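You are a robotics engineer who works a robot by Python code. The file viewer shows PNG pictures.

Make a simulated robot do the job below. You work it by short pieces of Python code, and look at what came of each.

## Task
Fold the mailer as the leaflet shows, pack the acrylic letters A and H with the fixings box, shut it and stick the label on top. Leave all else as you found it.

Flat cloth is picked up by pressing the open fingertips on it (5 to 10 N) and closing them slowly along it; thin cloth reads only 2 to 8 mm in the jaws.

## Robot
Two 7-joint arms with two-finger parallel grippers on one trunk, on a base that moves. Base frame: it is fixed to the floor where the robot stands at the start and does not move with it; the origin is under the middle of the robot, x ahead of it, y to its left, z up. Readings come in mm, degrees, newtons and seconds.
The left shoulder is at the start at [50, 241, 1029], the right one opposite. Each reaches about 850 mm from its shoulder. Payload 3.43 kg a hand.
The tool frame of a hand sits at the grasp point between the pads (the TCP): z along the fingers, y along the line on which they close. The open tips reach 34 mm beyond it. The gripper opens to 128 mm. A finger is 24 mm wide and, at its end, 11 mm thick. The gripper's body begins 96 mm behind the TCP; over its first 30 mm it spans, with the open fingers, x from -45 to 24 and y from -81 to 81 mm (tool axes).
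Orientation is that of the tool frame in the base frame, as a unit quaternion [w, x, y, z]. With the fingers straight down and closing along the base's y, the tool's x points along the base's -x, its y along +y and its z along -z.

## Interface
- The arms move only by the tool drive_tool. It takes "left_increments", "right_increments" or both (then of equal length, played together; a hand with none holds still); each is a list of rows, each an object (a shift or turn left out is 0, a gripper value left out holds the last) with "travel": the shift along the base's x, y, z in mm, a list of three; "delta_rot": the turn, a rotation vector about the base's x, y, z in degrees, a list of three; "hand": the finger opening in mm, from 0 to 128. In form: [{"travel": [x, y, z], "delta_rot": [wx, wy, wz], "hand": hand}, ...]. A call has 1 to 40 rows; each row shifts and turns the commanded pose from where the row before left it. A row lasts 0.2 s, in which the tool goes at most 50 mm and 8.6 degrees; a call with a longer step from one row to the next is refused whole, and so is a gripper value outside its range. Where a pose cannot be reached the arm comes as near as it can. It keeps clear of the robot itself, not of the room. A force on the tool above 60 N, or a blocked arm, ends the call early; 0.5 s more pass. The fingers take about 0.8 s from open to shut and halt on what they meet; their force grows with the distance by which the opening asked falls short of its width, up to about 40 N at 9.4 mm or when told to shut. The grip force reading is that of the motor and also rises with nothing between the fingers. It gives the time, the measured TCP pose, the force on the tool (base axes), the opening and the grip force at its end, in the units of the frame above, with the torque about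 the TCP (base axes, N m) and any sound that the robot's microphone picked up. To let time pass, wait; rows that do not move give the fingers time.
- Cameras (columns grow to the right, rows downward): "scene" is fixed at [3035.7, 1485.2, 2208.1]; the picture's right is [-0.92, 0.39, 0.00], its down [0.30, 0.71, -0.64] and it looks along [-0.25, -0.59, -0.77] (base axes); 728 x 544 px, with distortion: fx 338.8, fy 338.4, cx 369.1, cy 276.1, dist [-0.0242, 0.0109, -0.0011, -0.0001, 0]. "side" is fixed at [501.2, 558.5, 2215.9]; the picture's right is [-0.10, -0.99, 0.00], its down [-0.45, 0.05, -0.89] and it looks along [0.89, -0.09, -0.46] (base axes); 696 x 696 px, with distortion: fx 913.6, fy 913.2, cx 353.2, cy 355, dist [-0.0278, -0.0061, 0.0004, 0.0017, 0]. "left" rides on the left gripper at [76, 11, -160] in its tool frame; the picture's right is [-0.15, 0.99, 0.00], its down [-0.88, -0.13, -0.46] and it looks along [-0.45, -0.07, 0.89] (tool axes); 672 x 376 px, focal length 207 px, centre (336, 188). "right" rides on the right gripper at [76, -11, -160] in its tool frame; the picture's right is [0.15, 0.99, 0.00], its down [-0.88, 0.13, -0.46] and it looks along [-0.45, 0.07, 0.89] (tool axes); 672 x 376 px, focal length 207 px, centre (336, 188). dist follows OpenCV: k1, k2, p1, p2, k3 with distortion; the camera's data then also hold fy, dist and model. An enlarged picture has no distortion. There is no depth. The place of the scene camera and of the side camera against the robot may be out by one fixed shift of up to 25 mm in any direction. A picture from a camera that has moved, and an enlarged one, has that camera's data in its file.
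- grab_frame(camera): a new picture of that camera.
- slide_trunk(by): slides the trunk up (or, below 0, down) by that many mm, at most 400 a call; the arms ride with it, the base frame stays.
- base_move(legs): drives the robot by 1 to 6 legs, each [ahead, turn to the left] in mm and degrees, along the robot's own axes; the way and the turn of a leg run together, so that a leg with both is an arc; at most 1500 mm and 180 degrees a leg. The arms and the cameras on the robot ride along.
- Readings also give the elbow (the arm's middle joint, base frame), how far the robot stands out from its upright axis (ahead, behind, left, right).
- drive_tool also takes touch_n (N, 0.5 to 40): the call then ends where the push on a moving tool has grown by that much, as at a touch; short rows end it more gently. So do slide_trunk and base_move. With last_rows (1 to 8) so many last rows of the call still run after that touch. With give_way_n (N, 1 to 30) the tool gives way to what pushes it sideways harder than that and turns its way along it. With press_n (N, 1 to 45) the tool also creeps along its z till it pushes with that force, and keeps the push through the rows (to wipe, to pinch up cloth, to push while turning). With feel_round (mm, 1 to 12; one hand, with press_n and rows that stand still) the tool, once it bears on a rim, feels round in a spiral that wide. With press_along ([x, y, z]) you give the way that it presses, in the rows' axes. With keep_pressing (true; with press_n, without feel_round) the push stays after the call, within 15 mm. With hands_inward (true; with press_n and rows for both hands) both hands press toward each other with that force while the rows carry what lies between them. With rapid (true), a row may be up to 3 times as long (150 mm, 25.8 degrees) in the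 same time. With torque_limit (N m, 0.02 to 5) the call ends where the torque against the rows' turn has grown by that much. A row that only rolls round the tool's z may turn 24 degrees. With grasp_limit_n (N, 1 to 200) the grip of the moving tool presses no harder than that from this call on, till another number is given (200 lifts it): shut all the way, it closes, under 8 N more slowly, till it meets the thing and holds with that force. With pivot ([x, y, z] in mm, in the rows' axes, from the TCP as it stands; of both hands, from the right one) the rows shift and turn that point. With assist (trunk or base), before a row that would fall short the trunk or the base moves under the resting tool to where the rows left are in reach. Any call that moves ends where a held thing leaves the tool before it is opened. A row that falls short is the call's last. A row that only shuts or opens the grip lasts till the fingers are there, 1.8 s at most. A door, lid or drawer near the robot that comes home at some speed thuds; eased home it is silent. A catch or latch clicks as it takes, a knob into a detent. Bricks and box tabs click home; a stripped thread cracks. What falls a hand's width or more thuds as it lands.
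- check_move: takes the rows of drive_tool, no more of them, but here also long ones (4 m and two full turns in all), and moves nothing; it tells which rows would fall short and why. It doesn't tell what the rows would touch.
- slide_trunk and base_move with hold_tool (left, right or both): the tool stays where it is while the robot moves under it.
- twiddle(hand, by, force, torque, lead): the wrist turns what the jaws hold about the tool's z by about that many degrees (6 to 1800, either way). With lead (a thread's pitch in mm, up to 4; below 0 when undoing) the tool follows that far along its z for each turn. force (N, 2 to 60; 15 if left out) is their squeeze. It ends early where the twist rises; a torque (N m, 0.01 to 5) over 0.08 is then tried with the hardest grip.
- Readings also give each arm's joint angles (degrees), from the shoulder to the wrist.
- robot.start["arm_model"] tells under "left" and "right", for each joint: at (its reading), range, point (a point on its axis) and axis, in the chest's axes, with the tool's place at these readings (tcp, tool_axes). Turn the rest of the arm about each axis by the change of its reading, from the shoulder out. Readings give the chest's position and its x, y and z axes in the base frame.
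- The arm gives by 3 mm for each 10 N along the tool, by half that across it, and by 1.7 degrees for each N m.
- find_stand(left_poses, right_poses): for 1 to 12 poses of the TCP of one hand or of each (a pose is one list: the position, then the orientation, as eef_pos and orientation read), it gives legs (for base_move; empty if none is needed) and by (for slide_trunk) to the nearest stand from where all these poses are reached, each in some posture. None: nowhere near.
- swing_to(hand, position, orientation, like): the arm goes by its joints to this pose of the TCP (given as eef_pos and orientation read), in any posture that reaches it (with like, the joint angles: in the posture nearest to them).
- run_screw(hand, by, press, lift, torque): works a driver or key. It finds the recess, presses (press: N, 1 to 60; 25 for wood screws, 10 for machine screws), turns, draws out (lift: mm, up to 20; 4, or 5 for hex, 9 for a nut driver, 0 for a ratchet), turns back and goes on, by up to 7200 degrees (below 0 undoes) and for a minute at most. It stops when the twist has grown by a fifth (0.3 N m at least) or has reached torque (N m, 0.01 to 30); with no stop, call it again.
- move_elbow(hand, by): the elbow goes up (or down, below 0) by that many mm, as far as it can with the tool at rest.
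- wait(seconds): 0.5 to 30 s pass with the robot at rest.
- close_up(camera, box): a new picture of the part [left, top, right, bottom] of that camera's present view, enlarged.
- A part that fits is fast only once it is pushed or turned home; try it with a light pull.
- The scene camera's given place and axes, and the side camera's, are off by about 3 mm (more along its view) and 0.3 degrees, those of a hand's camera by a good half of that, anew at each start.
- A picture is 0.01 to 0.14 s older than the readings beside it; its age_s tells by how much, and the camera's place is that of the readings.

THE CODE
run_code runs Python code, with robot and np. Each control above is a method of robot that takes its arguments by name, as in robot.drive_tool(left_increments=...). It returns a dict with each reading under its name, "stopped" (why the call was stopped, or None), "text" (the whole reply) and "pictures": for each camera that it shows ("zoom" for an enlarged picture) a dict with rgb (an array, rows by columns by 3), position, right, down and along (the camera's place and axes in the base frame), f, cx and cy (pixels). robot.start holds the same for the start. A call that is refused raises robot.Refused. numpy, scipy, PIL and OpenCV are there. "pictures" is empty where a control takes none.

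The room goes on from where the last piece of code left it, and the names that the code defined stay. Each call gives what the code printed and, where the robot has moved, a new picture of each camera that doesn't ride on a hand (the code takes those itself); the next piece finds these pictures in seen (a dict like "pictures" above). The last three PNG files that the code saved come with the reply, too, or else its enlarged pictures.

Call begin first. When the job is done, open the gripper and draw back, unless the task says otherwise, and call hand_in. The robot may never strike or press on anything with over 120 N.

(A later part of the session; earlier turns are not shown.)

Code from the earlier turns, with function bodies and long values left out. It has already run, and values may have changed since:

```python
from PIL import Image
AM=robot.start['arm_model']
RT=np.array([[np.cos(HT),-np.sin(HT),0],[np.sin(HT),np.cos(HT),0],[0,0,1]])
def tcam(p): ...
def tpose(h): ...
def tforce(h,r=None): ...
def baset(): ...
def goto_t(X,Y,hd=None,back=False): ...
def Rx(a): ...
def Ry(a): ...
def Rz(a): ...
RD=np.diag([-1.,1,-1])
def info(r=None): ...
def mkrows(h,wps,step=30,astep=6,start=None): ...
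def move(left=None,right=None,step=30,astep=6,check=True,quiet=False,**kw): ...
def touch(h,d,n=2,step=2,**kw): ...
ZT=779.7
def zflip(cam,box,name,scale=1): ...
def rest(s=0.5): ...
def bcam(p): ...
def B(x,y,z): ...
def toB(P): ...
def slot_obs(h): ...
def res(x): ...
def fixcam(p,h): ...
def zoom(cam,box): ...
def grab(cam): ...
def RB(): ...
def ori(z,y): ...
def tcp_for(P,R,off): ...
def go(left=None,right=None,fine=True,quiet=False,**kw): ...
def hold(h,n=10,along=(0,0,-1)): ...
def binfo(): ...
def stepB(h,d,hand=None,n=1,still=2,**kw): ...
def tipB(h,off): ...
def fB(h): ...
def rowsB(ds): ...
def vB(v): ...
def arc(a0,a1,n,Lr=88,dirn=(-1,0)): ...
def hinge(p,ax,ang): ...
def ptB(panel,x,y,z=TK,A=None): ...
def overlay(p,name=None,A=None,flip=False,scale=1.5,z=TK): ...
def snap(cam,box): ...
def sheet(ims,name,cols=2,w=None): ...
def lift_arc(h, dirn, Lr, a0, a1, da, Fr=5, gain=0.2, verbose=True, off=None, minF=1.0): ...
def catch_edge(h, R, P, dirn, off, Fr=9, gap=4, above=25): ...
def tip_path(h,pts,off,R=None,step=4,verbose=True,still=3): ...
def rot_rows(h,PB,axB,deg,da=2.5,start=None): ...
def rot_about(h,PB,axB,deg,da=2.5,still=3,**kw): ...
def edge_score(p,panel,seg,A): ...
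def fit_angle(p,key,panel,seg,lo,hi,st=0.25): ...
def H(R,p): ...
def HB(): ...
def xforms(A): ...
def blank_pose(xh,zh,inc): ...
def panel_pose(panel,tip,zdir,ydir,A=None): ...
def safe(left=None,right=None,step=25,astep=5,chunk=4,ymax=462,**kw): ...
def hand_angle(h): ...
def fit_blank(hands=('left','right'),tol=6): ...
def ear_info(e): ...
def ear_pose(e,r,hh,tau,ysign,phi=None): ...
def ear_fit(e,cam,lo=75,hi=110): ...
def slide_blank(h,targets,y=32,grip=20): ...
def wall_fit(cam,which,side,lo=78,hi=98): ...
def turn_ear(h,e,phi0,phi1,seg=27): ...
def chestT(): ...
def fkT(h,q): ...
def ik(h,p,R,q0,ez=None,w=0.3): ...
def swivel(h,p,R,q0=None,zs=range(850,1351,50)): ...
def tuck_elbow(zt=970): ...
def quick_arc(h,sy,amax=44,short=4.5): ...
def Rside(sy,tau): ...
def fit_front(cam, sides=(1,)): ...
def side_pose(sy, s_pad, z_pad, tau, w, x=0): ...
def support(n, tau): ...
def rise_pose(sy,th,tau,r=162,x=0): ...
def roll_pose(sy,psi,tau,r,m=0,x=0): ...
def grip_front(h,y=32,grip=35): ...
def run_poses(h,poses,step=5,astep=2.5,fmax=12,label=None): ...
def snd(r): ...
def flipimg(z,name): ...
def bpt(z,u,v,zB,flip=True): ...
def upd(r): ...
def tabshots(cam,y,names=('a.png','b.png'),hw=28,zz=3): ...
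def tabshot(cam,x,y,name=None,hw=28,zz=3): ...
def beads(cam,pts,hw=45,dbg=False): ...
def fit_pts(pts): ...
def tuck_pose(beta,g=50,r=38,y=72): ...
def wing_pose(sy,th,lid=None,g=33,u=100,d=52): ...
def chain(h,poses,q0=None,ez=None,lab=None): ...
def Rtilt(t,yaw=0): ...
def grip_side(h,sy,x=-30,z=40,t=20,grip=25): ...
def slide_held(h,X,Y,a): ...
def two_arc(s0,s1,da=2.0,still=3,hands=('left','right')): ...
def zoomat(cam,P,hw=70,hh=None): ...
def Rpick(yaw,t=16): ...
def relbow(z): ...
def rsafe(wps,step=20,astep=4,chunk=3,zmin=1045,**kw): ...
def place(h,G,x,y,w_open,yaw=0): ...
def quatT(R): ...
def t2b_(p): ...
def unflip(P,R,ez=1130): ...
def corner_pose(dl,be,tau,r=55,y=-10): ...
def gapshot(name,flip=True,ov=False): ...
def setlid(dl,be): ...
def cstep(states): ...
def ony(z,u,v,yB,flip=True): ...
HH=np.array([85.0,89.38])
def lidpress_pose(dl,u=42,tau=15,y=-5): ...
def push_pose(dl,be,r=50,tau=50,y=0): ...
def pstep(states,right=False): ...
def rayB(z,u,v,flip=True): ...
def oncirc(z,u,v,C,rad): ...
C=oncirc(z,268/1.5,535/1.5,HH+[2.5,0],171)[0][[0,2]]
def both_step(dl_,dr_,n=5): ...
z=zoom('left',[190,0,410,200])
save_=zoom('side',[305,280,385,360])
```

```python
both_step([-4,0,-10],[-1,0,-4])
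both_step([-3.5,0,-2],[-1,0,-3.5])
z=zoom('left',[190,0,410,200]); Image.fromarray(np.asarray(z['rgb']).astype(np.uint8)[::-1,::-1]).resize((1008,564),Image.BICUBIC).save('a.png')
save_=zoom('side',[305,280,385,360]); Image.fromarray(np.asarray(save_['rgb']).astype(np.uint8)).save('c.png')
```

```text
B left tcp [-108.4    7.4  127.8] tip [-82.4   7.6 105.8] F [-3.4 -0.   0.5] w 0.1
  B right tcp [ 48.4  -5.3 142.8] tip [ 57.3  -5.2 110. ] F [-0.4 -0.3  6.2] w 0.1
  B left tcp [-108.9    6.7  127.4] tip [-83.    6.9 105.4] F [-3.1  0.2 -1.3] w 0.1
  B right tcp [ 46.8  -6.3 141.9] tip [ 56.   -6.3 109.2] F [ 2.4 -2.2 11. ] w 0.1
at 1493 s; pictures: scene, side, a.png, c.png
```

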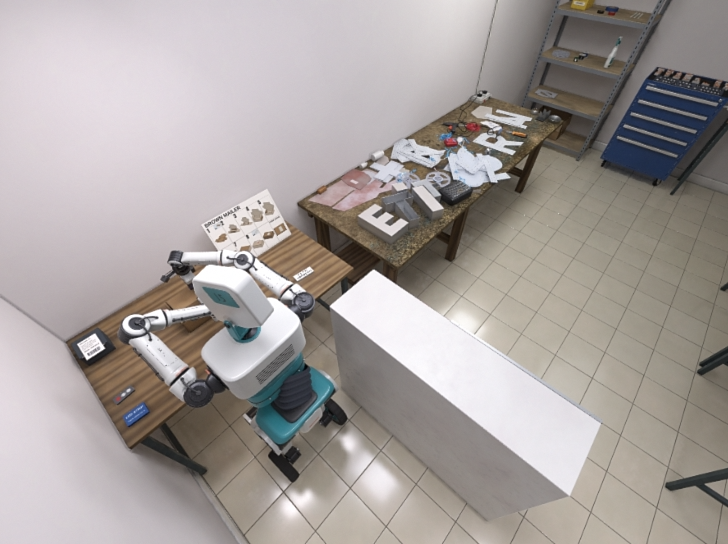

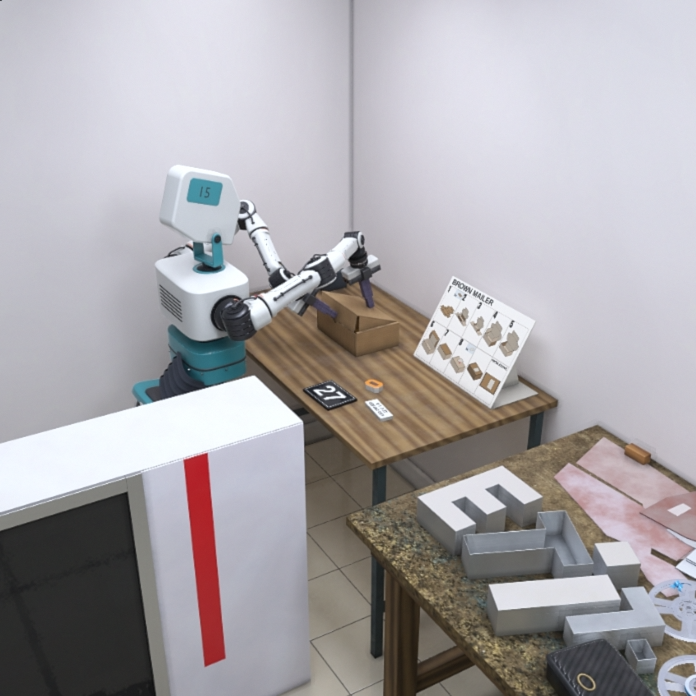

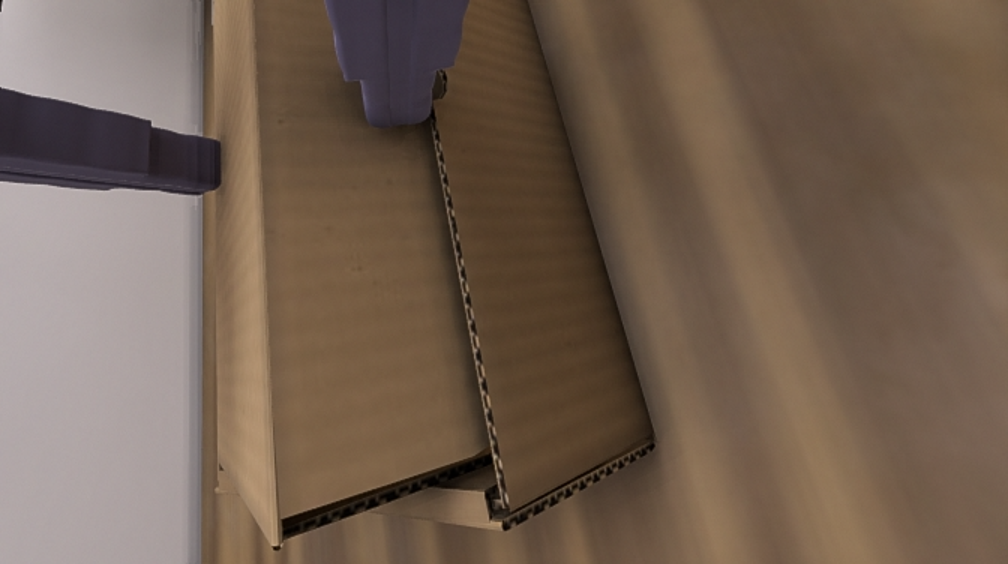

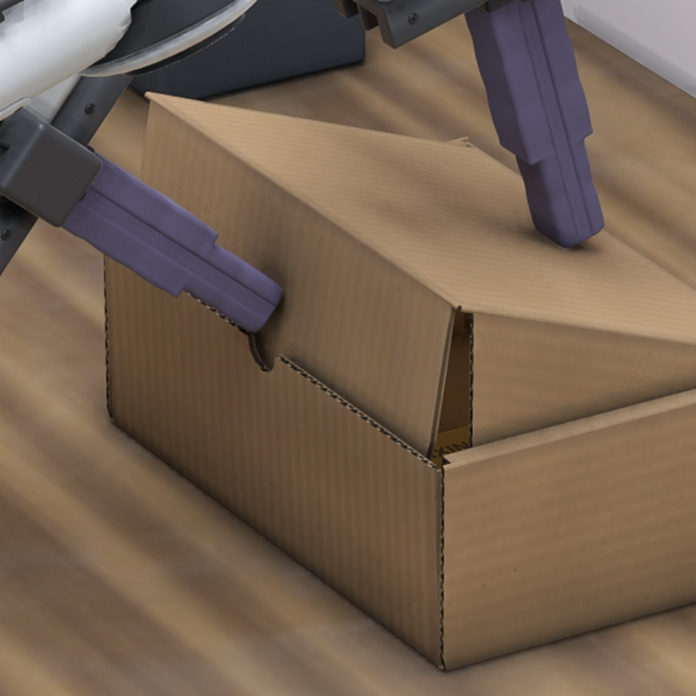

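```python
binfo()
import inspect
z=zoom('side',[275,245,415,385])
from PIL import Image
Image.fromarray(z['rgb']).save('a.png')
flipimg(grab('left'),'b.png')
flipimg(grab('right'),'c.png')
```

```text
B left tcp [-108.9    6.7  127.4] tip [-83.    6.9 105.4] F [-3.1  0.2 -1.3] w 0.1
  B right tcp [ 46.8  -6.3 141.9] tip [ 56.   -6.3 109.2] F [ 2.4 -2.2 11. ] w 0.1
at 1493 s; pictures: a.png, b.png, c.png
```

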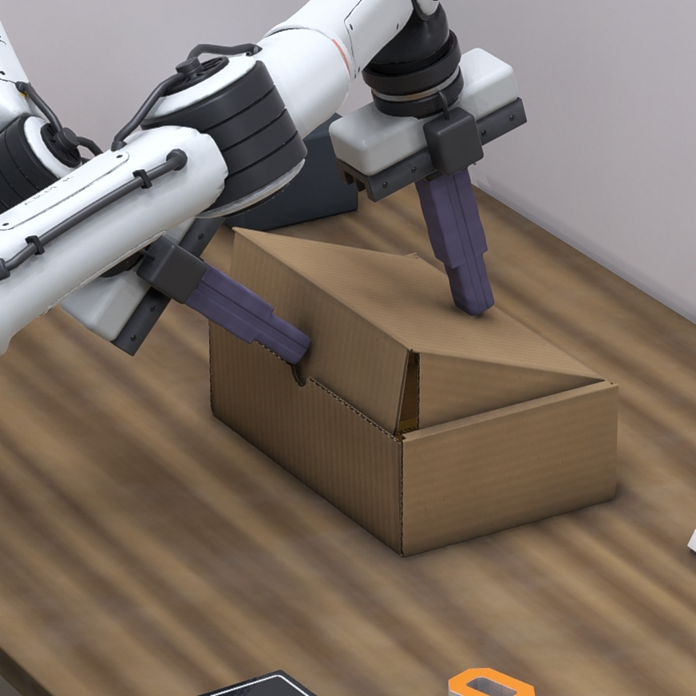

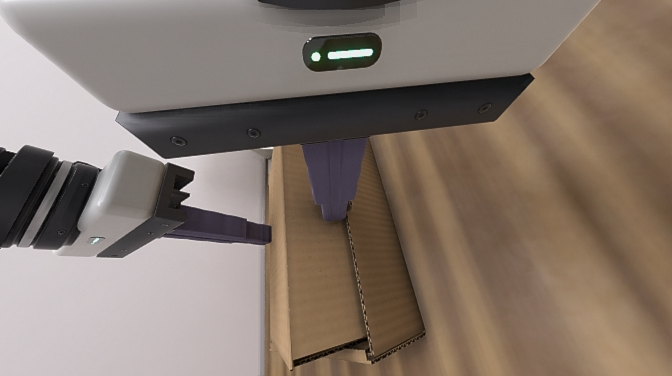

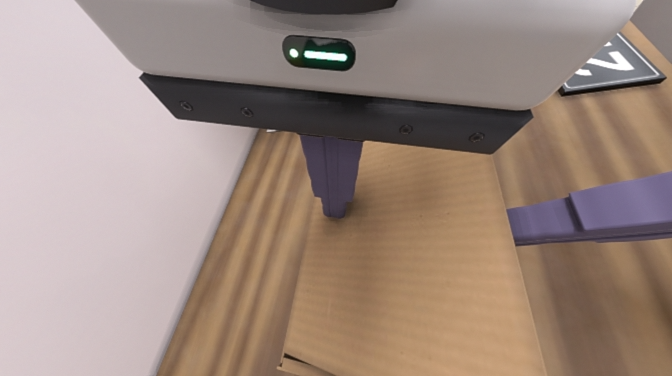

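```python
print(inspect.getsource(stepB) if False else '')
stepB('left',[-2,0,0.5],n=4)
binfo()
stepB('left',[-4,0,2],n=5)
binfo()
z=zoom('side',[275,245,415,385])
Image.fromarray(z['rgb']).save('a.png')
flipimg(grab('left'),'b.png')
```

```text
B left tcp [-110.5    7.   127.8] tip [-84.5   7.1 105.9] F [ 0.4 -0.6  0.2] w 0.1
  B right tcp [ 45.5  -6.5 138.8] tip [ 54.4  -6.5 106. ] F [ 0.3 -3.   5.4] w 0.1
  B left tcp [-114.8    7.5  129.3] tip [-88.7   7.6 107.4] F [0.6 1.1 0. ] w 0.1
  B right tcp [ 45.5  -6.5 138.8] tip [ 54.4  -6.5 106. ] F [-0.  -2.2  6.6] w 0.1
at 1496 s; pictures: scene, side, a.png, b.png
```

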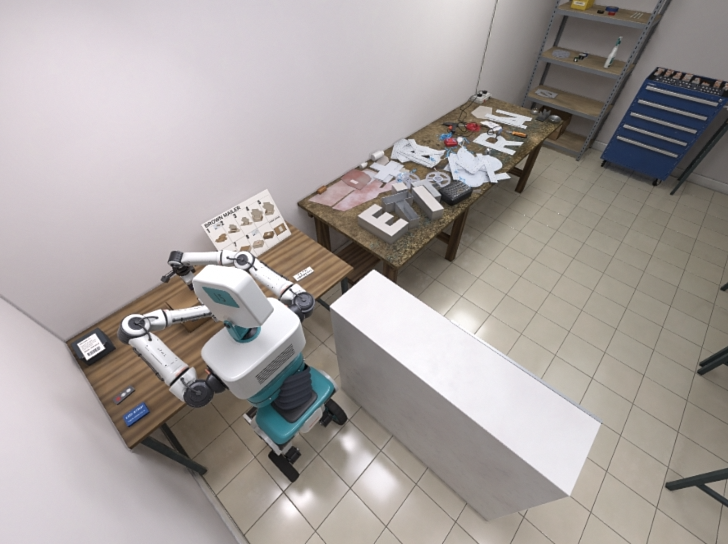

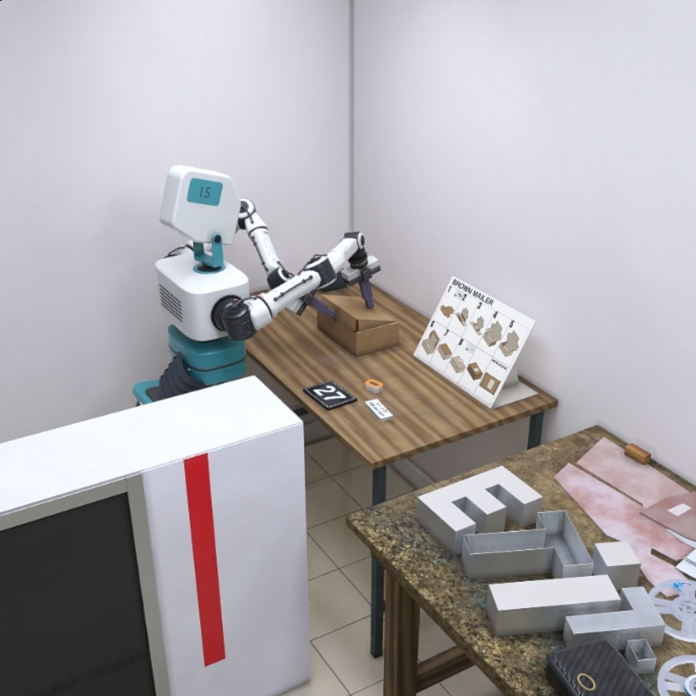

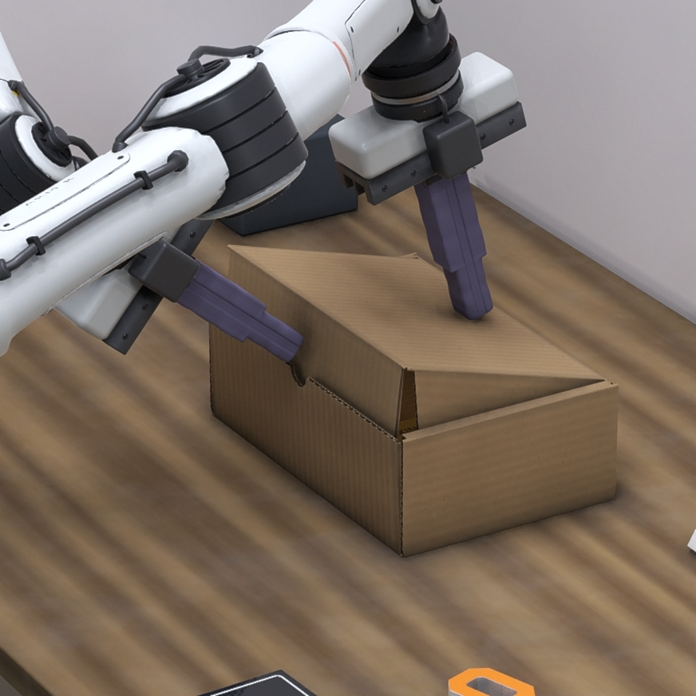

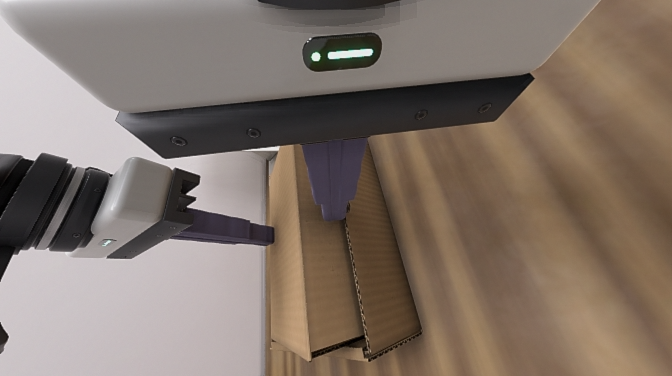

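```python
stepB('left',[-25,0,10],n=4)
binfo()
for i in range(3):
    stepB('right',[-0.6,0,-2.5],n=2)
    binfo()
z=zoom('side',[275,245,415,385])
Image.fromarray(z['rgb']).save('a.png')
flipimg(grab('left'),'b.png')
```

```text
B left tcp [-139.4    7.3  139.5] tip [-113.4    7.4  117.6] F [ 0.7  0.6 -0.3] w 0.1
  B right tcp [ 45.5  -6.5 138.7] tip [ 54.4  -6.5 105.9] F [-0.8 -1.2  6.8] w 0.1
  B left tcp [-139.4    7.3  139.3] tip [-113.3    7.4  117.4] F [ 0.   0.  -0.7] w 0.1
  B right tcp [ 45.4  -5.5 135.7] tip [ 54.4  -5.4 102.9] F [-0.1 -1.2  5.5] w 0.1
  B left tcp [-139.3    7.2  139.4] tip [-113.2    7.3  117.5] F [-0.4 -0.1  0.3] w 0.1
  B right tcp [ 44.5  -5.8 134.9] tip [ 53.5  -5.7 102.1] F [ 0.2 -1.7  5.5] w 0.1
  B left tcp [-139.3    7.4  139.4] tip [-113.3    7.4  117.5] F [0.5 0.6 0.8] w 0.1
  B right tcp [ 43.9  -5.  133. ] tip [ 52.7  -5.  100.2] F [0.2 0.7 5.1] w 0.1
at 1500 s; pictures: scene, side, a.png, b.png
```

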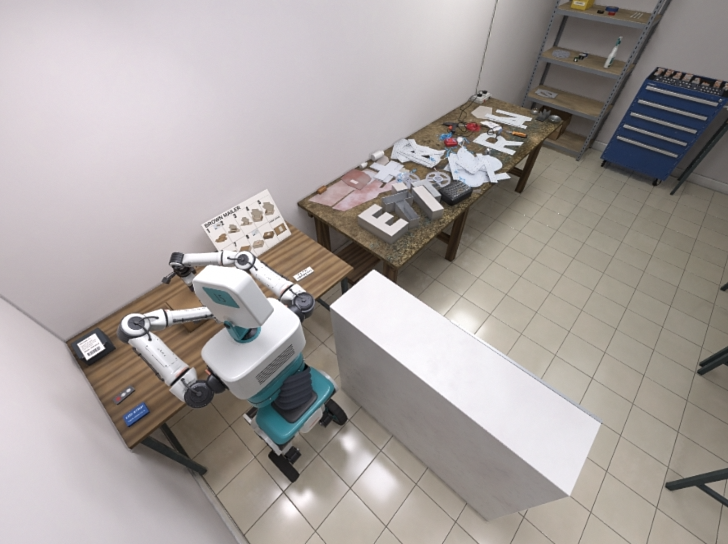

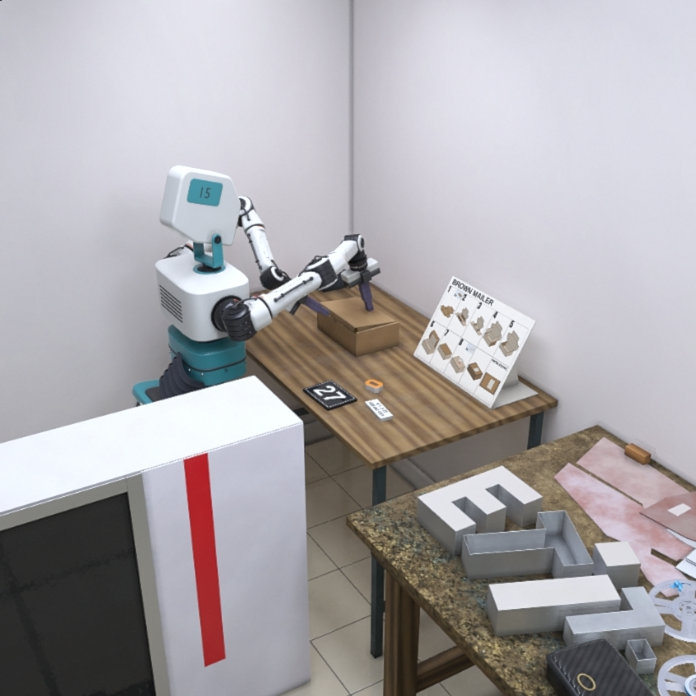

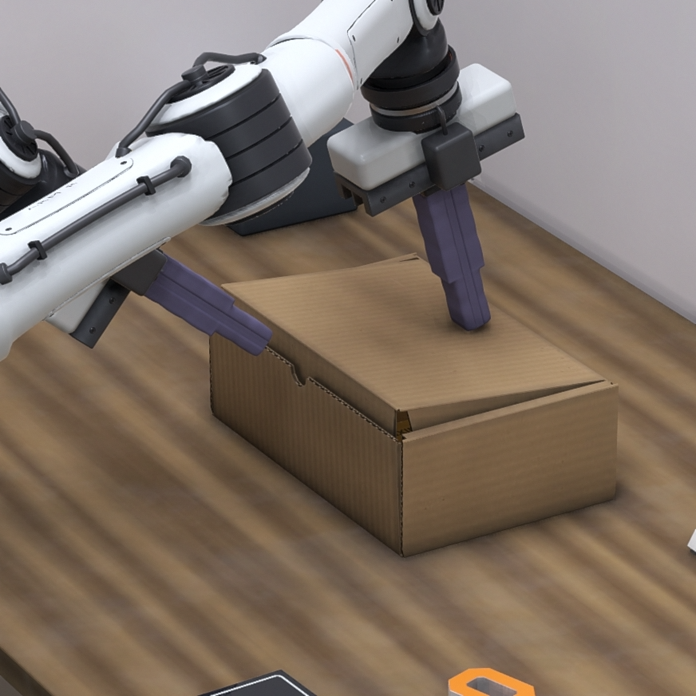

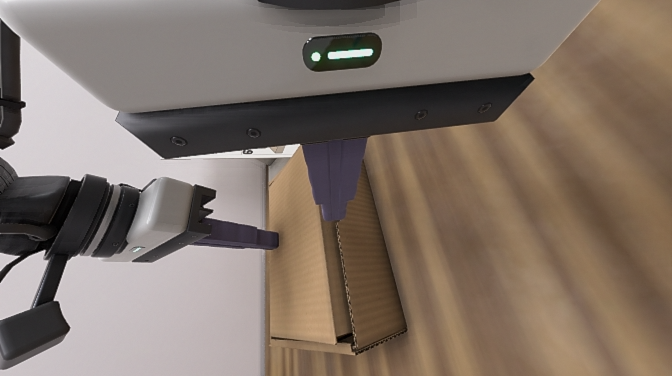

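```python
stepB('left',[0,0,22],n=3)
stepB('left',[45,0,0],n=4)
binfo()
r=touch('left',[0,0,-45],n=3)
binfo()
z=zoom('side',[275,245,415,385])
Image.fromarray(z['rgb']).save('a.png')
flipimg(grab('left'),'b.png')
```

```text
B left tcp [-96.    6.5 160.1] tip [-70.    6.6 138.2] F [0.3 0.2 0.5] w 0.1
  B right tcp [ 43.9  -5.  132.8] tip [ 52.7  -5.  100. ] F [-0.8  0.2  4.2] w 0.1
t=1506.9 stop=None
 left: tcp=[285.3 -13.  893.6] z=[ 0.77  0.01 -0.64] y=[0.64 0.   0.77] F=[ 0.2 -1.5  0.1] w=0.1 ff=31.0 el=[  96.  245. 1195.] q=[117, 6, -118, 112, 55, -72, 26]
 right: tcp=[424.7 -27.2 908.2] z=[ 0.26  0.   -0.97] y=[0.97 0.01 0.26] F=[0.2 0.1 1.1] w=0.1 ff=16.1 el=[ 132. -220. 1143.] q=[106, -2, -112, 43, -74, 76, -45]
  B left tcp [-94.3   8.4 113.9] tip [-68.3   8.5  92. ] F [ 0.2 -1.5  0.1] w 0.1
  B right tcp [ 45.   -6.3 128.5] tip [53.8 -6.3 95.7] F [0.2 0.1 1.1] w 0.1
at 1507 s; pictures: scene, side, a.png, b.png
```

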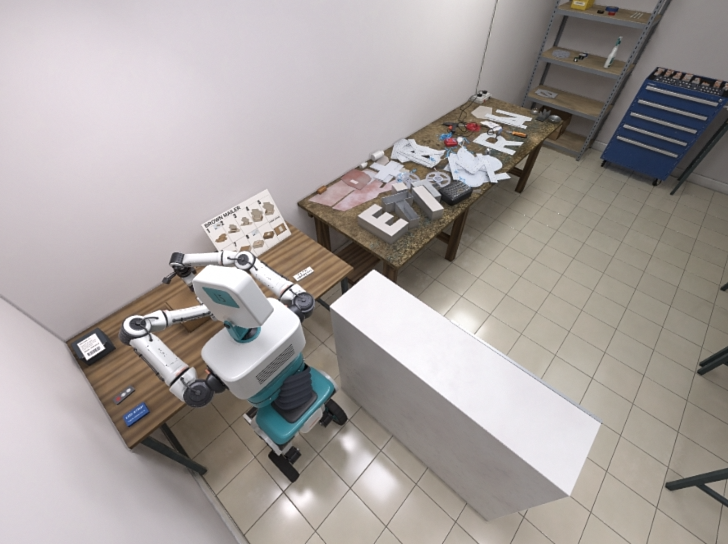

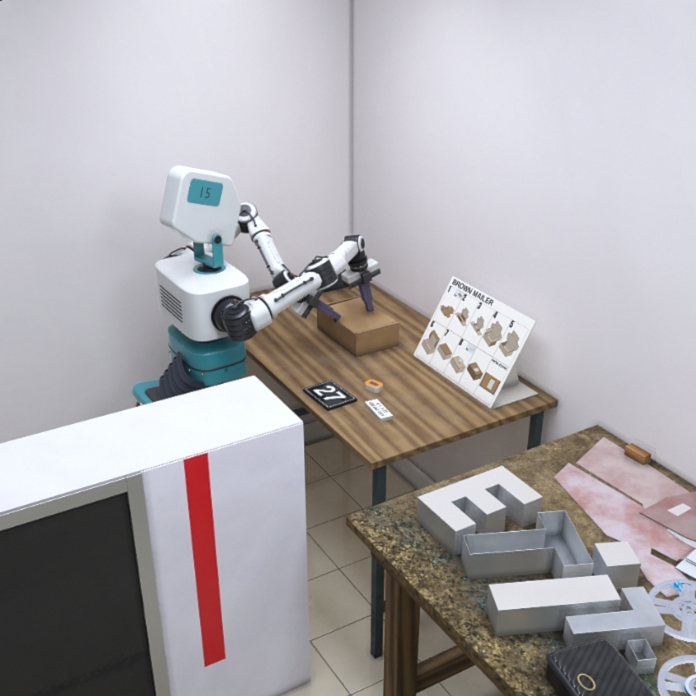

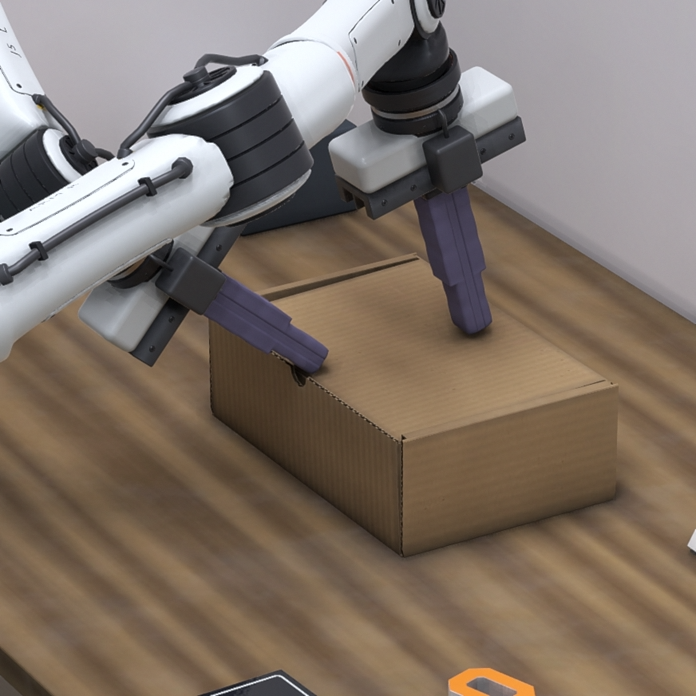

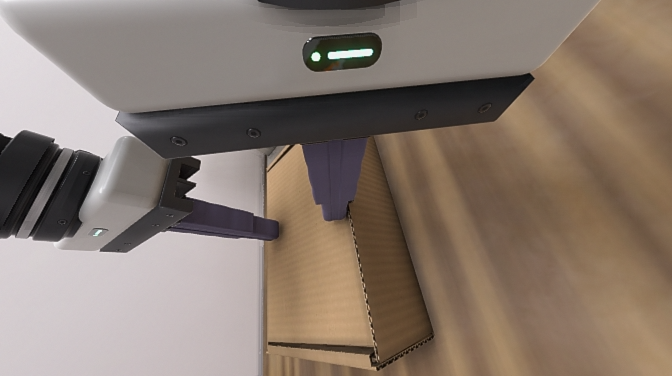

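```python
stepB('right',[0,0,30],n=4)
binfo()
z=zoom('side',[305,280,405,380])
Image.fromarray(z['rgb']).save('a.png')
stepB('left',[0,0,10],n=4)
binfo()
stepB('left',[-10,0,25],n=4)
binfo()
upd(robot.wait(seconds=3))
z=zoom('side',[305,280,405,380])
Image.fromarray(z['rgb']).save('b.png')
flipimg(grab('left'),'c.png')
```

```text
B left tcp [-94.5   8.5 114. ] tip [-68.5   8.6  92.1] F [-0.4 -0.8  0.3] w 0.1
  B right tcp [ 44.9  -6.5 158.9] tip [ 53.7  -6.4 126.1] F [ 0.4  0.2 -0.3] w 0.1
  B left tcp [-94.9   7.  123.5] tip [-68.9   7.1 101.6] F [-0.3 -0.6  0.5] w 0.1
  B right tcp [ 45.   -6.7 158.4] tip [ 53.8  -6.8 125.6] F [-0.8  0.2  0.3] w 0.1
  B left tcp [-104.1    7.8  148.9] tip [-78.1   7.9 127. ] F [ 0.1  0.4 -0.1] w 0.1
  B right tcp [ 45.   -6.7 158.4] tip [ 53.8  -6.8 125.6] F [0.7 0.4 0.4] w 0.1
at 1514 s; pictures: scene, side, a.png, b.png, c.png
```

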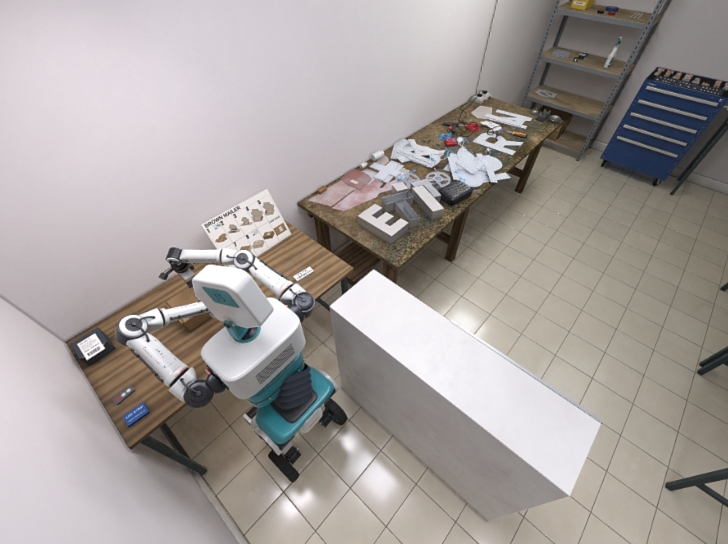

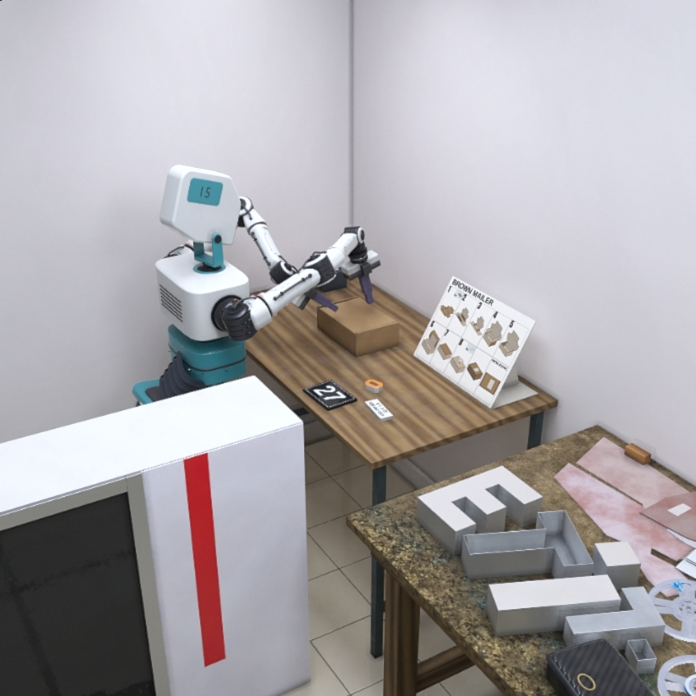

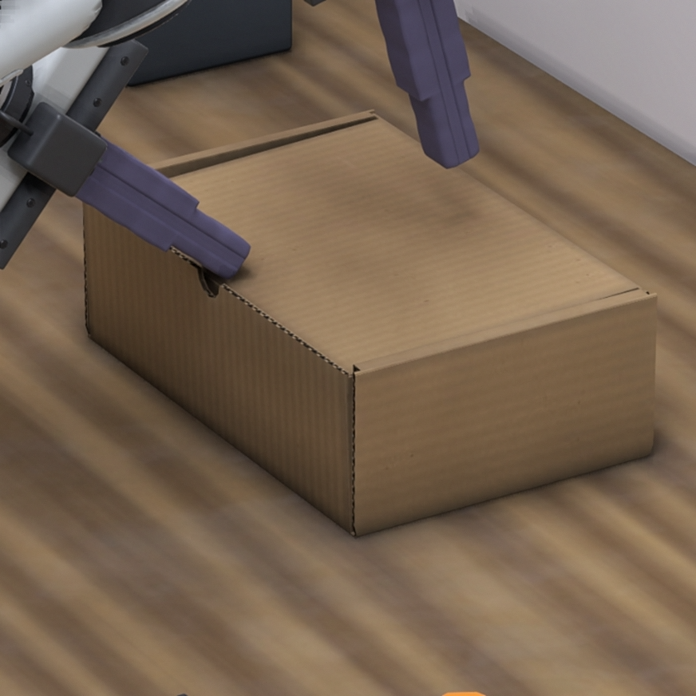

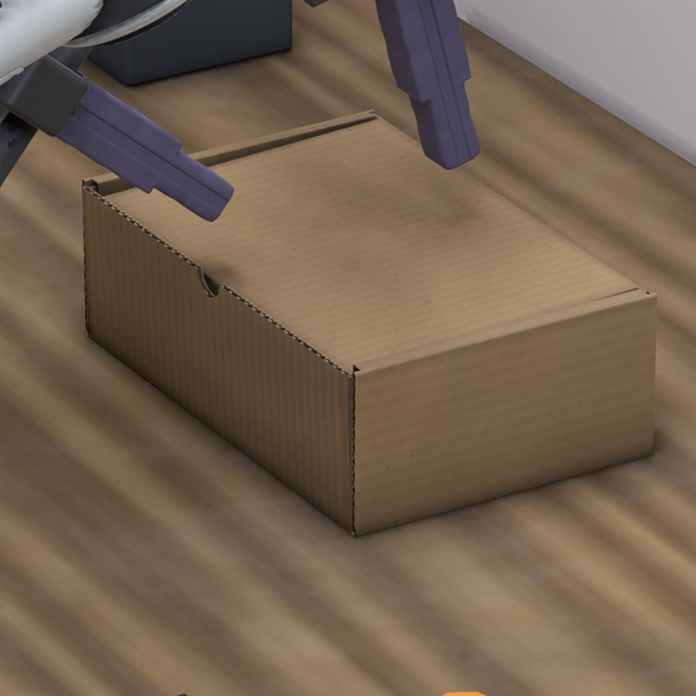

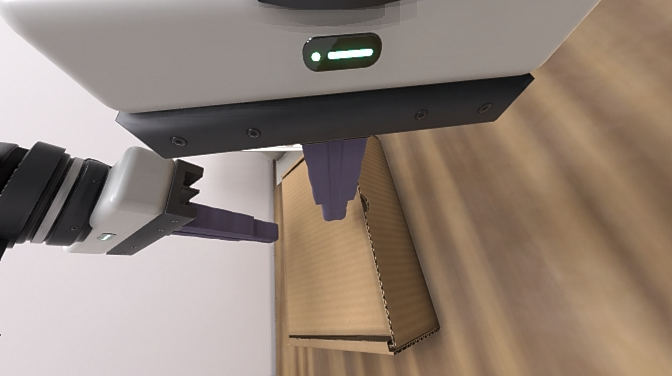

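```python
stepB('left',[-30,0,50],n=4)
stepB('right',[-30,-60,60],n=5)
info()
z=zoom('side',[295,245,365,315])
Image.fromarray(z['rgb']).save('a.png')
z=zoom('scene',[55,310,135,380])
Image.fromarray(z['rgb']).save('b.png')
z=zoom('side',[460,345,520,405])
Image.fromarray(z['rgb']).save('c.png')
```

```text
t=1516.6 stop=None
 left: tcp=[245.1 -13.5 976.8] z=[ 0.76  0.01 -0.64] y=[0.64 0.   0.76] F=[ 1.1 -0.5  0.6] w=0.1 ff=31.0 el=[  63.  262. 1246.] q=[127, 9, -109, 118, 68, -77, 22]
 right: tcp=[393.  -86.1 998.6] z=[ 0.26  0.   -0.96] y=[0.96 0.   0.26] F=[ 0.2  0.1 -0.3] w=0.1 ff=16.1 el=[ 112. -298. 1200.] q=[117, 11, -109, 59, -72, 83, -43]
at 1517 s; pictures: scene, side, a.png, b.png, c.png
```

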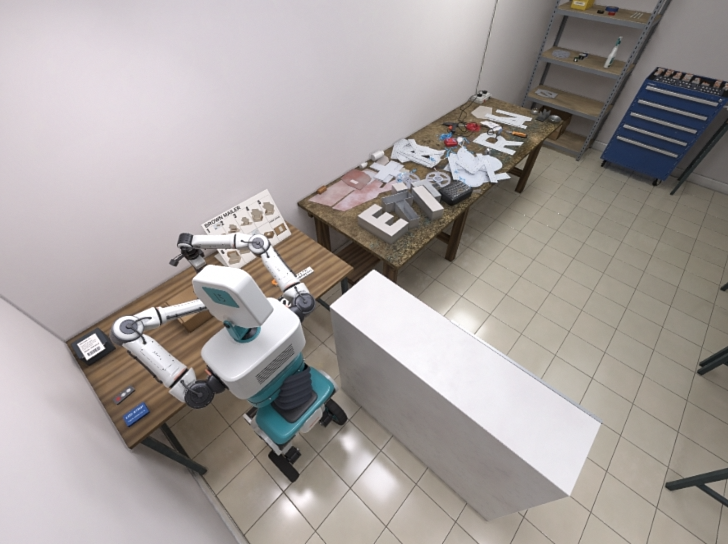

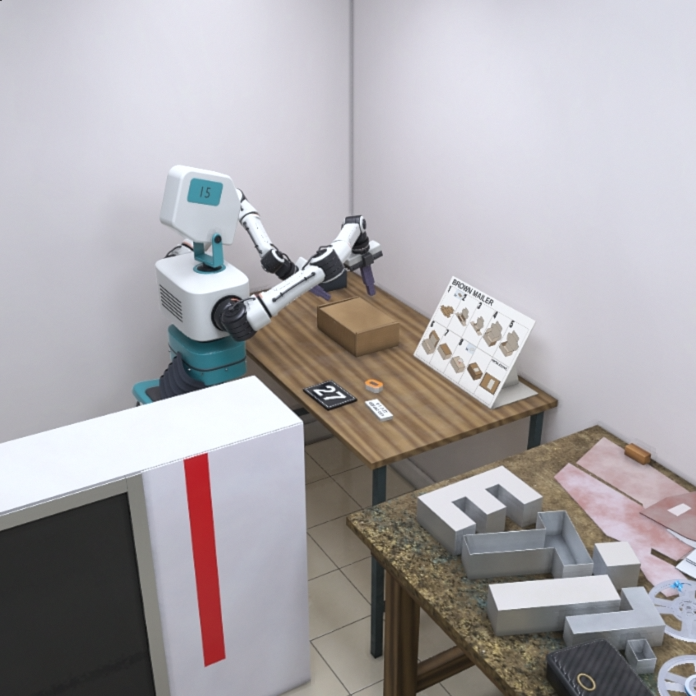

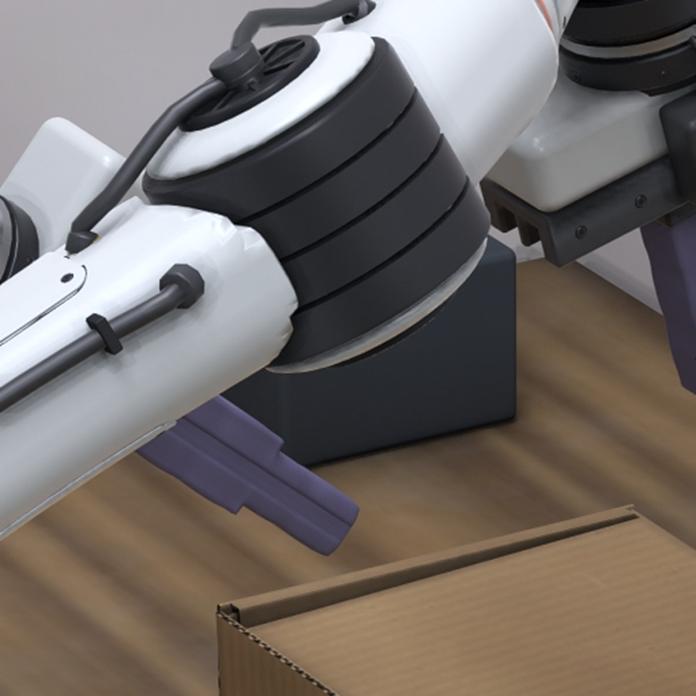

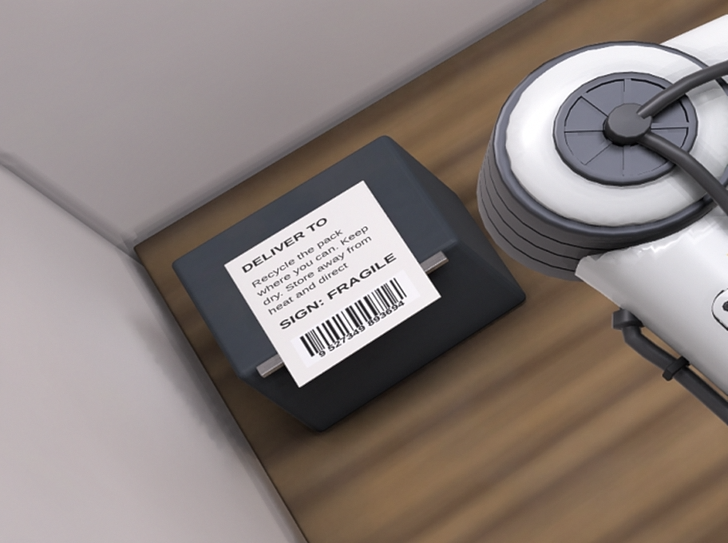

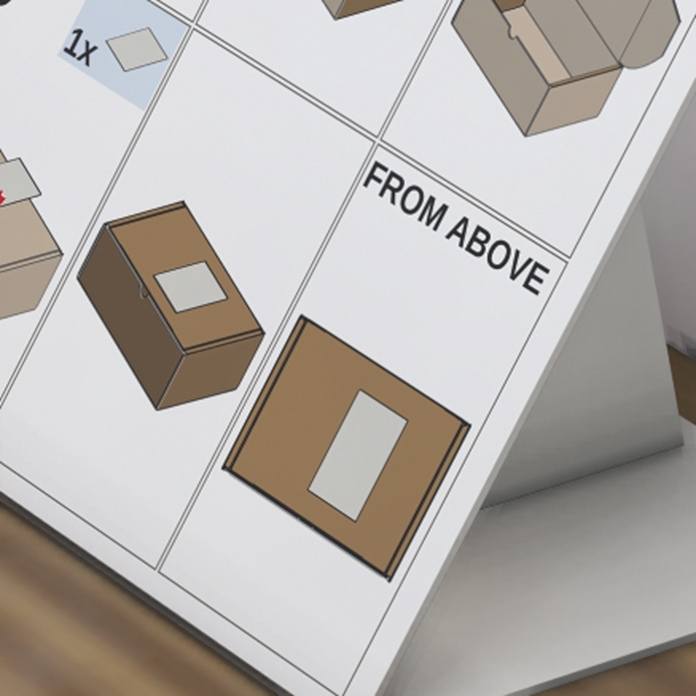

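```python
import cv2
src=np.float32([(303,316),(470,426),(390,580),(223,468)])
dst=np.float32([(88,133.4),(88,-133.4),(-88,-133.4),(-88,133.4)])
Hh=cv2.getPerspectiveTransform(src,dst)
lab=cv2.perspectiveTransform(np.float32([[(360,389),(408,421),(356,522),(307,490)]]),Hh)[0]
print(lab, lab.mean(0))
```

```text
[[ 57.52  19.66]
 [ 57.28 -57.1 ]
 [-58.2  -57.89]
 [-58.85  19.82]] [ -0.56 -18.88]
at 1517 s; pictures: none, as the robot has not moved
```

```python
print(AM['left']['range']); print(AM['right']['range'])
def Rlab(psi,t,s): return Rz(psi)@Ry(-t)@Rz(s*90)@RD
p0,R0=tpose('left'); print(np.round(R0,2)); print(np.round(Rlab(0,50,-1),2))
for s in (-1,1):
  for psi in (0,15,30):
    for ez in (1000,1150):
        R=Rlab(psi,80,s); p=np.array([450,450,ZT+82.])
        q0=np.array([90,10,-90,80,0,-30,60. if s>0 else 0])
        best=None
        for k in range(6):
            qq=q0+np.random.RandomState(k).randn(7)*np.array([20,20,30,20,60,40,60])*(k>0)
            q,e,el=ik('left',p,R,qq,ez,0.02)
            if e<2: print(s,psi,ez,'e',round(e,1),'el',el.round(),'q',q.round(),'cam',(p+R@[100,11,-160]).round())
```

```text
[[-66.0, 170.0], [-23.0, 147.0], [-147.0, 147.0], [2.0, 144.0], [-164.0, 164.0], [-115.0, 115.0], [-172.0, 172.0]]
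[[-66.0, 170.0], [-23.0, 147.0], [-147.0, 147.0], [2.0, 144.0], [-164.0, 164.0], [-115.0, 115.0], [-172.0, 172.0]]
[[-0.01  0.64  0.76]
 [ 1.    0.    0.01]
 [ 0.    0.76 -0.64]]
[[-0.    0.64  0.77]
 [ 1.    0.    0.  ]
 [-0.    0.77 -0.64]]
-1 0 1000 e 0.0 el [ -63.  496. 1000.] q [ 62.  65. -81.  80. -40. -15.  34.] cam [294. 550. 900.]
-1 0 1000 e 0.0 el [ -63.  496. 1002.] q [ 63.  65. -83.  80. -41. -16.  36.] cam [294. 550. 900.]
-1 0 1000 e 0.0 el [ -62.  496. 1002.] q [ 63.  65. -83.  80. -41. -16.  36.] cam [294. 550. 900.]
-1 0 1000 e 0.0 el [ -63.  496. 1000.] q [ 63.  65. -82.  80. -40. -15.  35.] cam [294. 550. 900.]
-1 0 1000 e 0.0 el [ -63.  496. 1000.] q [ 62.  65. -82.  80. -40. -15.  34.] cam [294. 550. 900.]
-1 0 1000 e 0.0 el [-64. 495. 998.] q [ 61.  65. -80.  80. -39. -15.  33.] cam [294. 550. 900.]
-1 0 1150 e 0.0 el [ -11.  473. 1097.] q [ 104.   55. -147.   80.  -50.  -33.   76.] cam [294. 550. 900.]
-1 0 1150 e 0.0 el [ -11.  473. 1097.] q [ 104.   55. -147.   80.  -50.  -33.   76.] cam [294. 550. 900.]
-1 0 1150 e 0.0 el [ -11.  473. 1097.] q [ 104.   55. -147.   80.  -50.  -33.   76.] cam [294. 550. 900.]
-1 0 1150 e 0.0 el [ -11.  473. 1097.] q [ 104.   55. -147.   80.  -50.  -33.   76.] cam [294. 550. 900.]
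-1 0 1150 e 0.0 el [ -11.  473. 1097.] q [ 104.   55. -147.   80.  -50.  -33.   76.] cam [294. 550. 900.]
-1 0 1150 e 0.0 el [ -11.  473. 1097.] q [ 104.   55. -147.   80.  -50.  -33.   76.] cam [294. 550. 900.]
-1 15 1000 e 0.0 el [ -42.  486. 1000.] q [ 66.  61. -87.  86. -17. -38.  17.] cam [274. 506. 900.]
-1 15 1000 e 0.0 el [ -42.  486. 1002.] q [ 67.  61. -88.  86. -17. -38.  17.] cam [274. 506. 900.]
-1 15 1000 e 0.0 el [ -42.  486. 1001.] q [ 67.  61. -88.  86. -17. -38.  17.] cam [274. 506. 900.]
-1 15 1000 e 0.0 el [ -42.  486. 1000.] q [ 66.  61. -87.  86. -17. -38.  17.] cam [274. 506. 900.]
-1 15 1000 e 0.0 el [ -42.  486. 1000.] q [ 66.  61. -87.  86. -17. -38.  17.] cam [274. 506. 900.]
-1 15 1000 e 0.0 el [-43. 485. 999.] q [ 66.  61. -86.  86. -17. -38.  16.] cam [274. 506. 900.]
-1 15 1150 e 0.0 el [  12.  454. 1105.] q [ 105.   49. -147.   86.  -17.  -46.   53.] cam [274. 506. 900.]
-1 15 1150 e 0.0 el [  12.  454. 1105.] q [ 105.   49. -147.   86.  -17.  -46.   53.] cam [274. 506. 900.]
-1 15 1150 e 0.0 el [  12.  454. 1105.] q [ 105.   49. -147.   86.  -17.  -46.   53.] cam [274. 506. 900.]
-1 15 1150 e 0.0 el [  12.  454. 1105.] q [ 105.   49. -147.   86.  -17.  -46.   53.] cam [274. 506. 900.]
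-1 15 1150 e 0.0 el [  12.  454. 1105.] q [ 105.   49. -147.   86.  -17.  -46.   53.] cam [274. 506. 900.]
-1 15 1150 e 0.0 el [  12.  454. 1105.] q [ 105.   49. -147.   86.  -17.  -46.   53.] cam [274. 506. 900.]
-1 30 1000 e 0.0 el [  -5.  462. 1000.] q [ 71.  53. -92.  84.  -9. -59.  15.] cam [265. 459. 900.]
-1 30 1000 e 0.0 el [  -5.  462. 1001.] q [ 71.  53. -93.  84.  -9. -59.  16.] cam [265. 459. 900.]
-1 30 1000 e 0.0 el [  -5.  462. 1001.] q [ 71.  53. -92.  84.  -9. -59.  16.] cam [265. 459. 900.]
-1 30 1000 e 0.0 el [  -5.  462. 1000.] q [ 71.  53. -92.  84.  -9. -59.  15.] cam [265. 459. 900.]
-1 30 1000 e 0.0 el [  -5.  462. 1000.] q [ 71.  53. -92.  84.  -9. -59.  15.] cam [265. 459. 900.]
-1 30 1000 e 0.0 el [ -6. 462. 999.] q [ 71.  53. -92.  84.  -9. -59.  15.] cam [265. 459. 900.]
-1 30 1150 e 0.0 el [  48.  418. 1110.] q [ 104.   40. -147.   84.    5.  -60.   47.] cam [265. 459. 900.]
-1 30 1150 e 0.0 el [  48.  418. 1110.] q [ 104.   40. -147.   84.    5.  -60.   47.] cam [265. 459. 900.]
-1 30 1150 e 0.0 el [  48.  418. 1110.] q [ 104.   40. -147.   84.    5.  -60.   47.] cam [265. 459. 900.]
-1 30 1150 e 0.0 el [  48.  418. 1110.] q [ 104.   40. -147.   84.    5.  -60.   47.] cam [265. 459. 900.]
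-1 30 1150 e 0.0 el [  48.  418. 1110.] q [ 104.   40. -147.   84.    5.  -60.   47.] cam [265. 459. 900.]
-1 30 1150 e 0.0 el [  48.  418. 1110.] q [ 104.   40. -147.   84.    5.  -60.   47.] cam [265. 459. 900.]
1 0 1000 e 0.0 el [-77. 486. 953.] q [ 42.  61. -51.  80. -10. -11. 172.] cam [291. 350. 879.]
1 0 1000 e 0.0 el [-77. 486. 953.] q [ 42.  61. -51.  80. -10. -11. 172.] cam [291. 350. 879.]
1 0 1000 e 0.0 el [-77. 486. 953.] q [ 42.  61. -51.  80. -10. -11. 172.] cam [291. 350. 879.]
1 0 1000 e 0.0 el [-77. 486. 953.] q [ 42.  61. -51.  80. -10. -11. 172.] cam [291. 350. 879.]
1 0 1000 e 0.0 el [ -62.  496. 1003.] q [  64.   65.  -84.   80.  -41.  -16. -143.] cam [291. 350. 879.]
1 0 1000 e 0.0 el [-77. 486. 953.] q [ 42.  61. -51.  80. -10. -11. 172.] cam [291. 350. 879.]
1 0 1150 e 0.2 el [-77. 486. 954.] q [ 43.  61. -52.  80. -10. -11. 172.] cam [291. 350. 879.]
1 0 1150 e 0.2 el [-77. 486. 954.] q [ 43.  61. -52.  80. -10. -11. 172.] cam [291. 350. 879.]
1 0 1150 e 0.2 el [-77. 486. 954.] q [ 43.  61. -52.  80. -10. -11. 172.] cam [291. 350. 879.]
1 0 1150 e 0.2 el [-77. 486. 954.] q [ 43.  61. -52.  80. -10. -11. 172.] cam [291. 350. 879.]
1 0 1150 e 0.0 el [ -11.  473. 1097.] q [ 104.   55. -147.   80.  -50.  -33. -104.] cam [291. 350. 879.]
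1 0 1150 e 0.2 el [-77. 486. 954.] q [ 43.  61. -52.  80. -10. -11. 172.] cam [291. 350. 879.]
1 15 1000 e 0.1 el [-63. 469. 931.] q [ 41.  55. -48.  86. -13. -34. 172.] cam [322. 312. 879.]
1 15 1000 e 0.1 el [-63. 469. 931.] q [ 41.  55. -48.  86. -13. -34. 172.] cam [322. 312. 879.]
1 15 1000 e 0.1 el [-63. 469. 931.] q [ 41.  55. -48.  86. -13. -34. 172.] cam [322. 312. 879.]
1 15 1000 e 0.1 el [-63. 469. 931.] q [ 41.  55. -48.  86. -13. -34. 172.] cam [322. 312. 879.]
1 15 1000 e 0.0 el [ -42.  486. 1002.] q [  67.   61.  -88.   86.  -18.  -38. -162.] cam [322. 312. 879.]
1 15 1000 e 0.0 el [-43. 485. 999.] q [ 66.  61. -86.  85. 163.  38.  17.] cam [322. 312. 879.]
1 15 1150 e 0.2 el [-63. 470. 932.] q [ 41.  55. -48.  86. -13. -34. 172.] cam [322. 312. 879.]
1 15 1150 e 0.2 el [-63. 470. 932.] q [ 41.  55. -48.  86. -13. -34. 172.] cam [322. 312. 879.]
1 15 1150 e 0.2 el [-63. 470. 932.] q [ 41.  55. -48.  86. -13. -34. 172.] cam [322. 312. 879.]
1 15 1150 e 0.2 el [-63. 470. 932.] q [ 41.  55. -48.  86. -13. -34. 172.] cam [322. 312. 879.]
1 15 1150 e 0.0 el [  12.  454. 1105.] q [ 105.   49. -147.   86.  -17.  -46. -127.] cam [322. 312. 879.]
1 15 1150 e 0.0 el [  12.  454. 1105.] q [ 105.   49. -147.   85.  163.   46.   53.] cam [322. 312. 879.]
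1 30 1000 e 0.1 el [-33. 439. 910.] q [ 43.  46. -48.  84. -18. -54. 172.] cam [362. 284. 879.]
1 30 1000 e 0.1 el [-33. 439. 910.] q [ 43.  46. -48.  84. -18. -54. 172.] cam [362. 284. 879.]
1 30 1000 e 0.1 el [-33. 439. 910.] q [ 43.  46. -48.  84. -18. -54. 172.] cam [362. 284. 879.]
1 30 1000 e 0.1 el [-33. 439. 910.] q [ 43.  46. -48.  84. -18. -54. 172.] cam [362. 284. 879.]
1 30 1000 e 0.0 el [  -5.  462. 1002.] q [  71.   53.  -93.   84.   -9.  -59. -164.] cam [362. 284. 879.]
1 30 1000 e 0.2 el [ 11. 163. 833.] q [  37.  -14.   37.   84.  164.   28. -106.] cam [362. 284. 879.]
1 30 1150 e 0.2 el [-33. 439. 910.] q [ 43.  46. -48.  84. -18. -54. 172.] cam [362. 284. 879.]
1 30 1150 e 0.2 el [-33. 439. 910.] q [ 43.  46. -48.  84. -18. -54. 172.] cam [362. 284. 879.]
1 30 1150 e 0.2 el [-33. 439. 910.] q [ 43.  46. -48.  84. -18. -54. 172.] cam [362. 284. 879.]
1 30 1150 e 0.2 el [-33. 439. 910.] q [ 43.  46. -48.  84. -18. -54. 172.] cam [362. 284. 879.]
1 30 1150 e 0.0 el [  48.  418. 1110.] q [ 104.   40. -147.   84.    5.  -60. -133.] cam [362. 284. 879.]
1 30 1150 e 0.4 el [ 12. 163. 834.] q [  37.  -14.   37.   84.  164.   28. -106.] cam [362. 284. 879.]
at 1517 s; pictures: none, as the robot has not moved
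```

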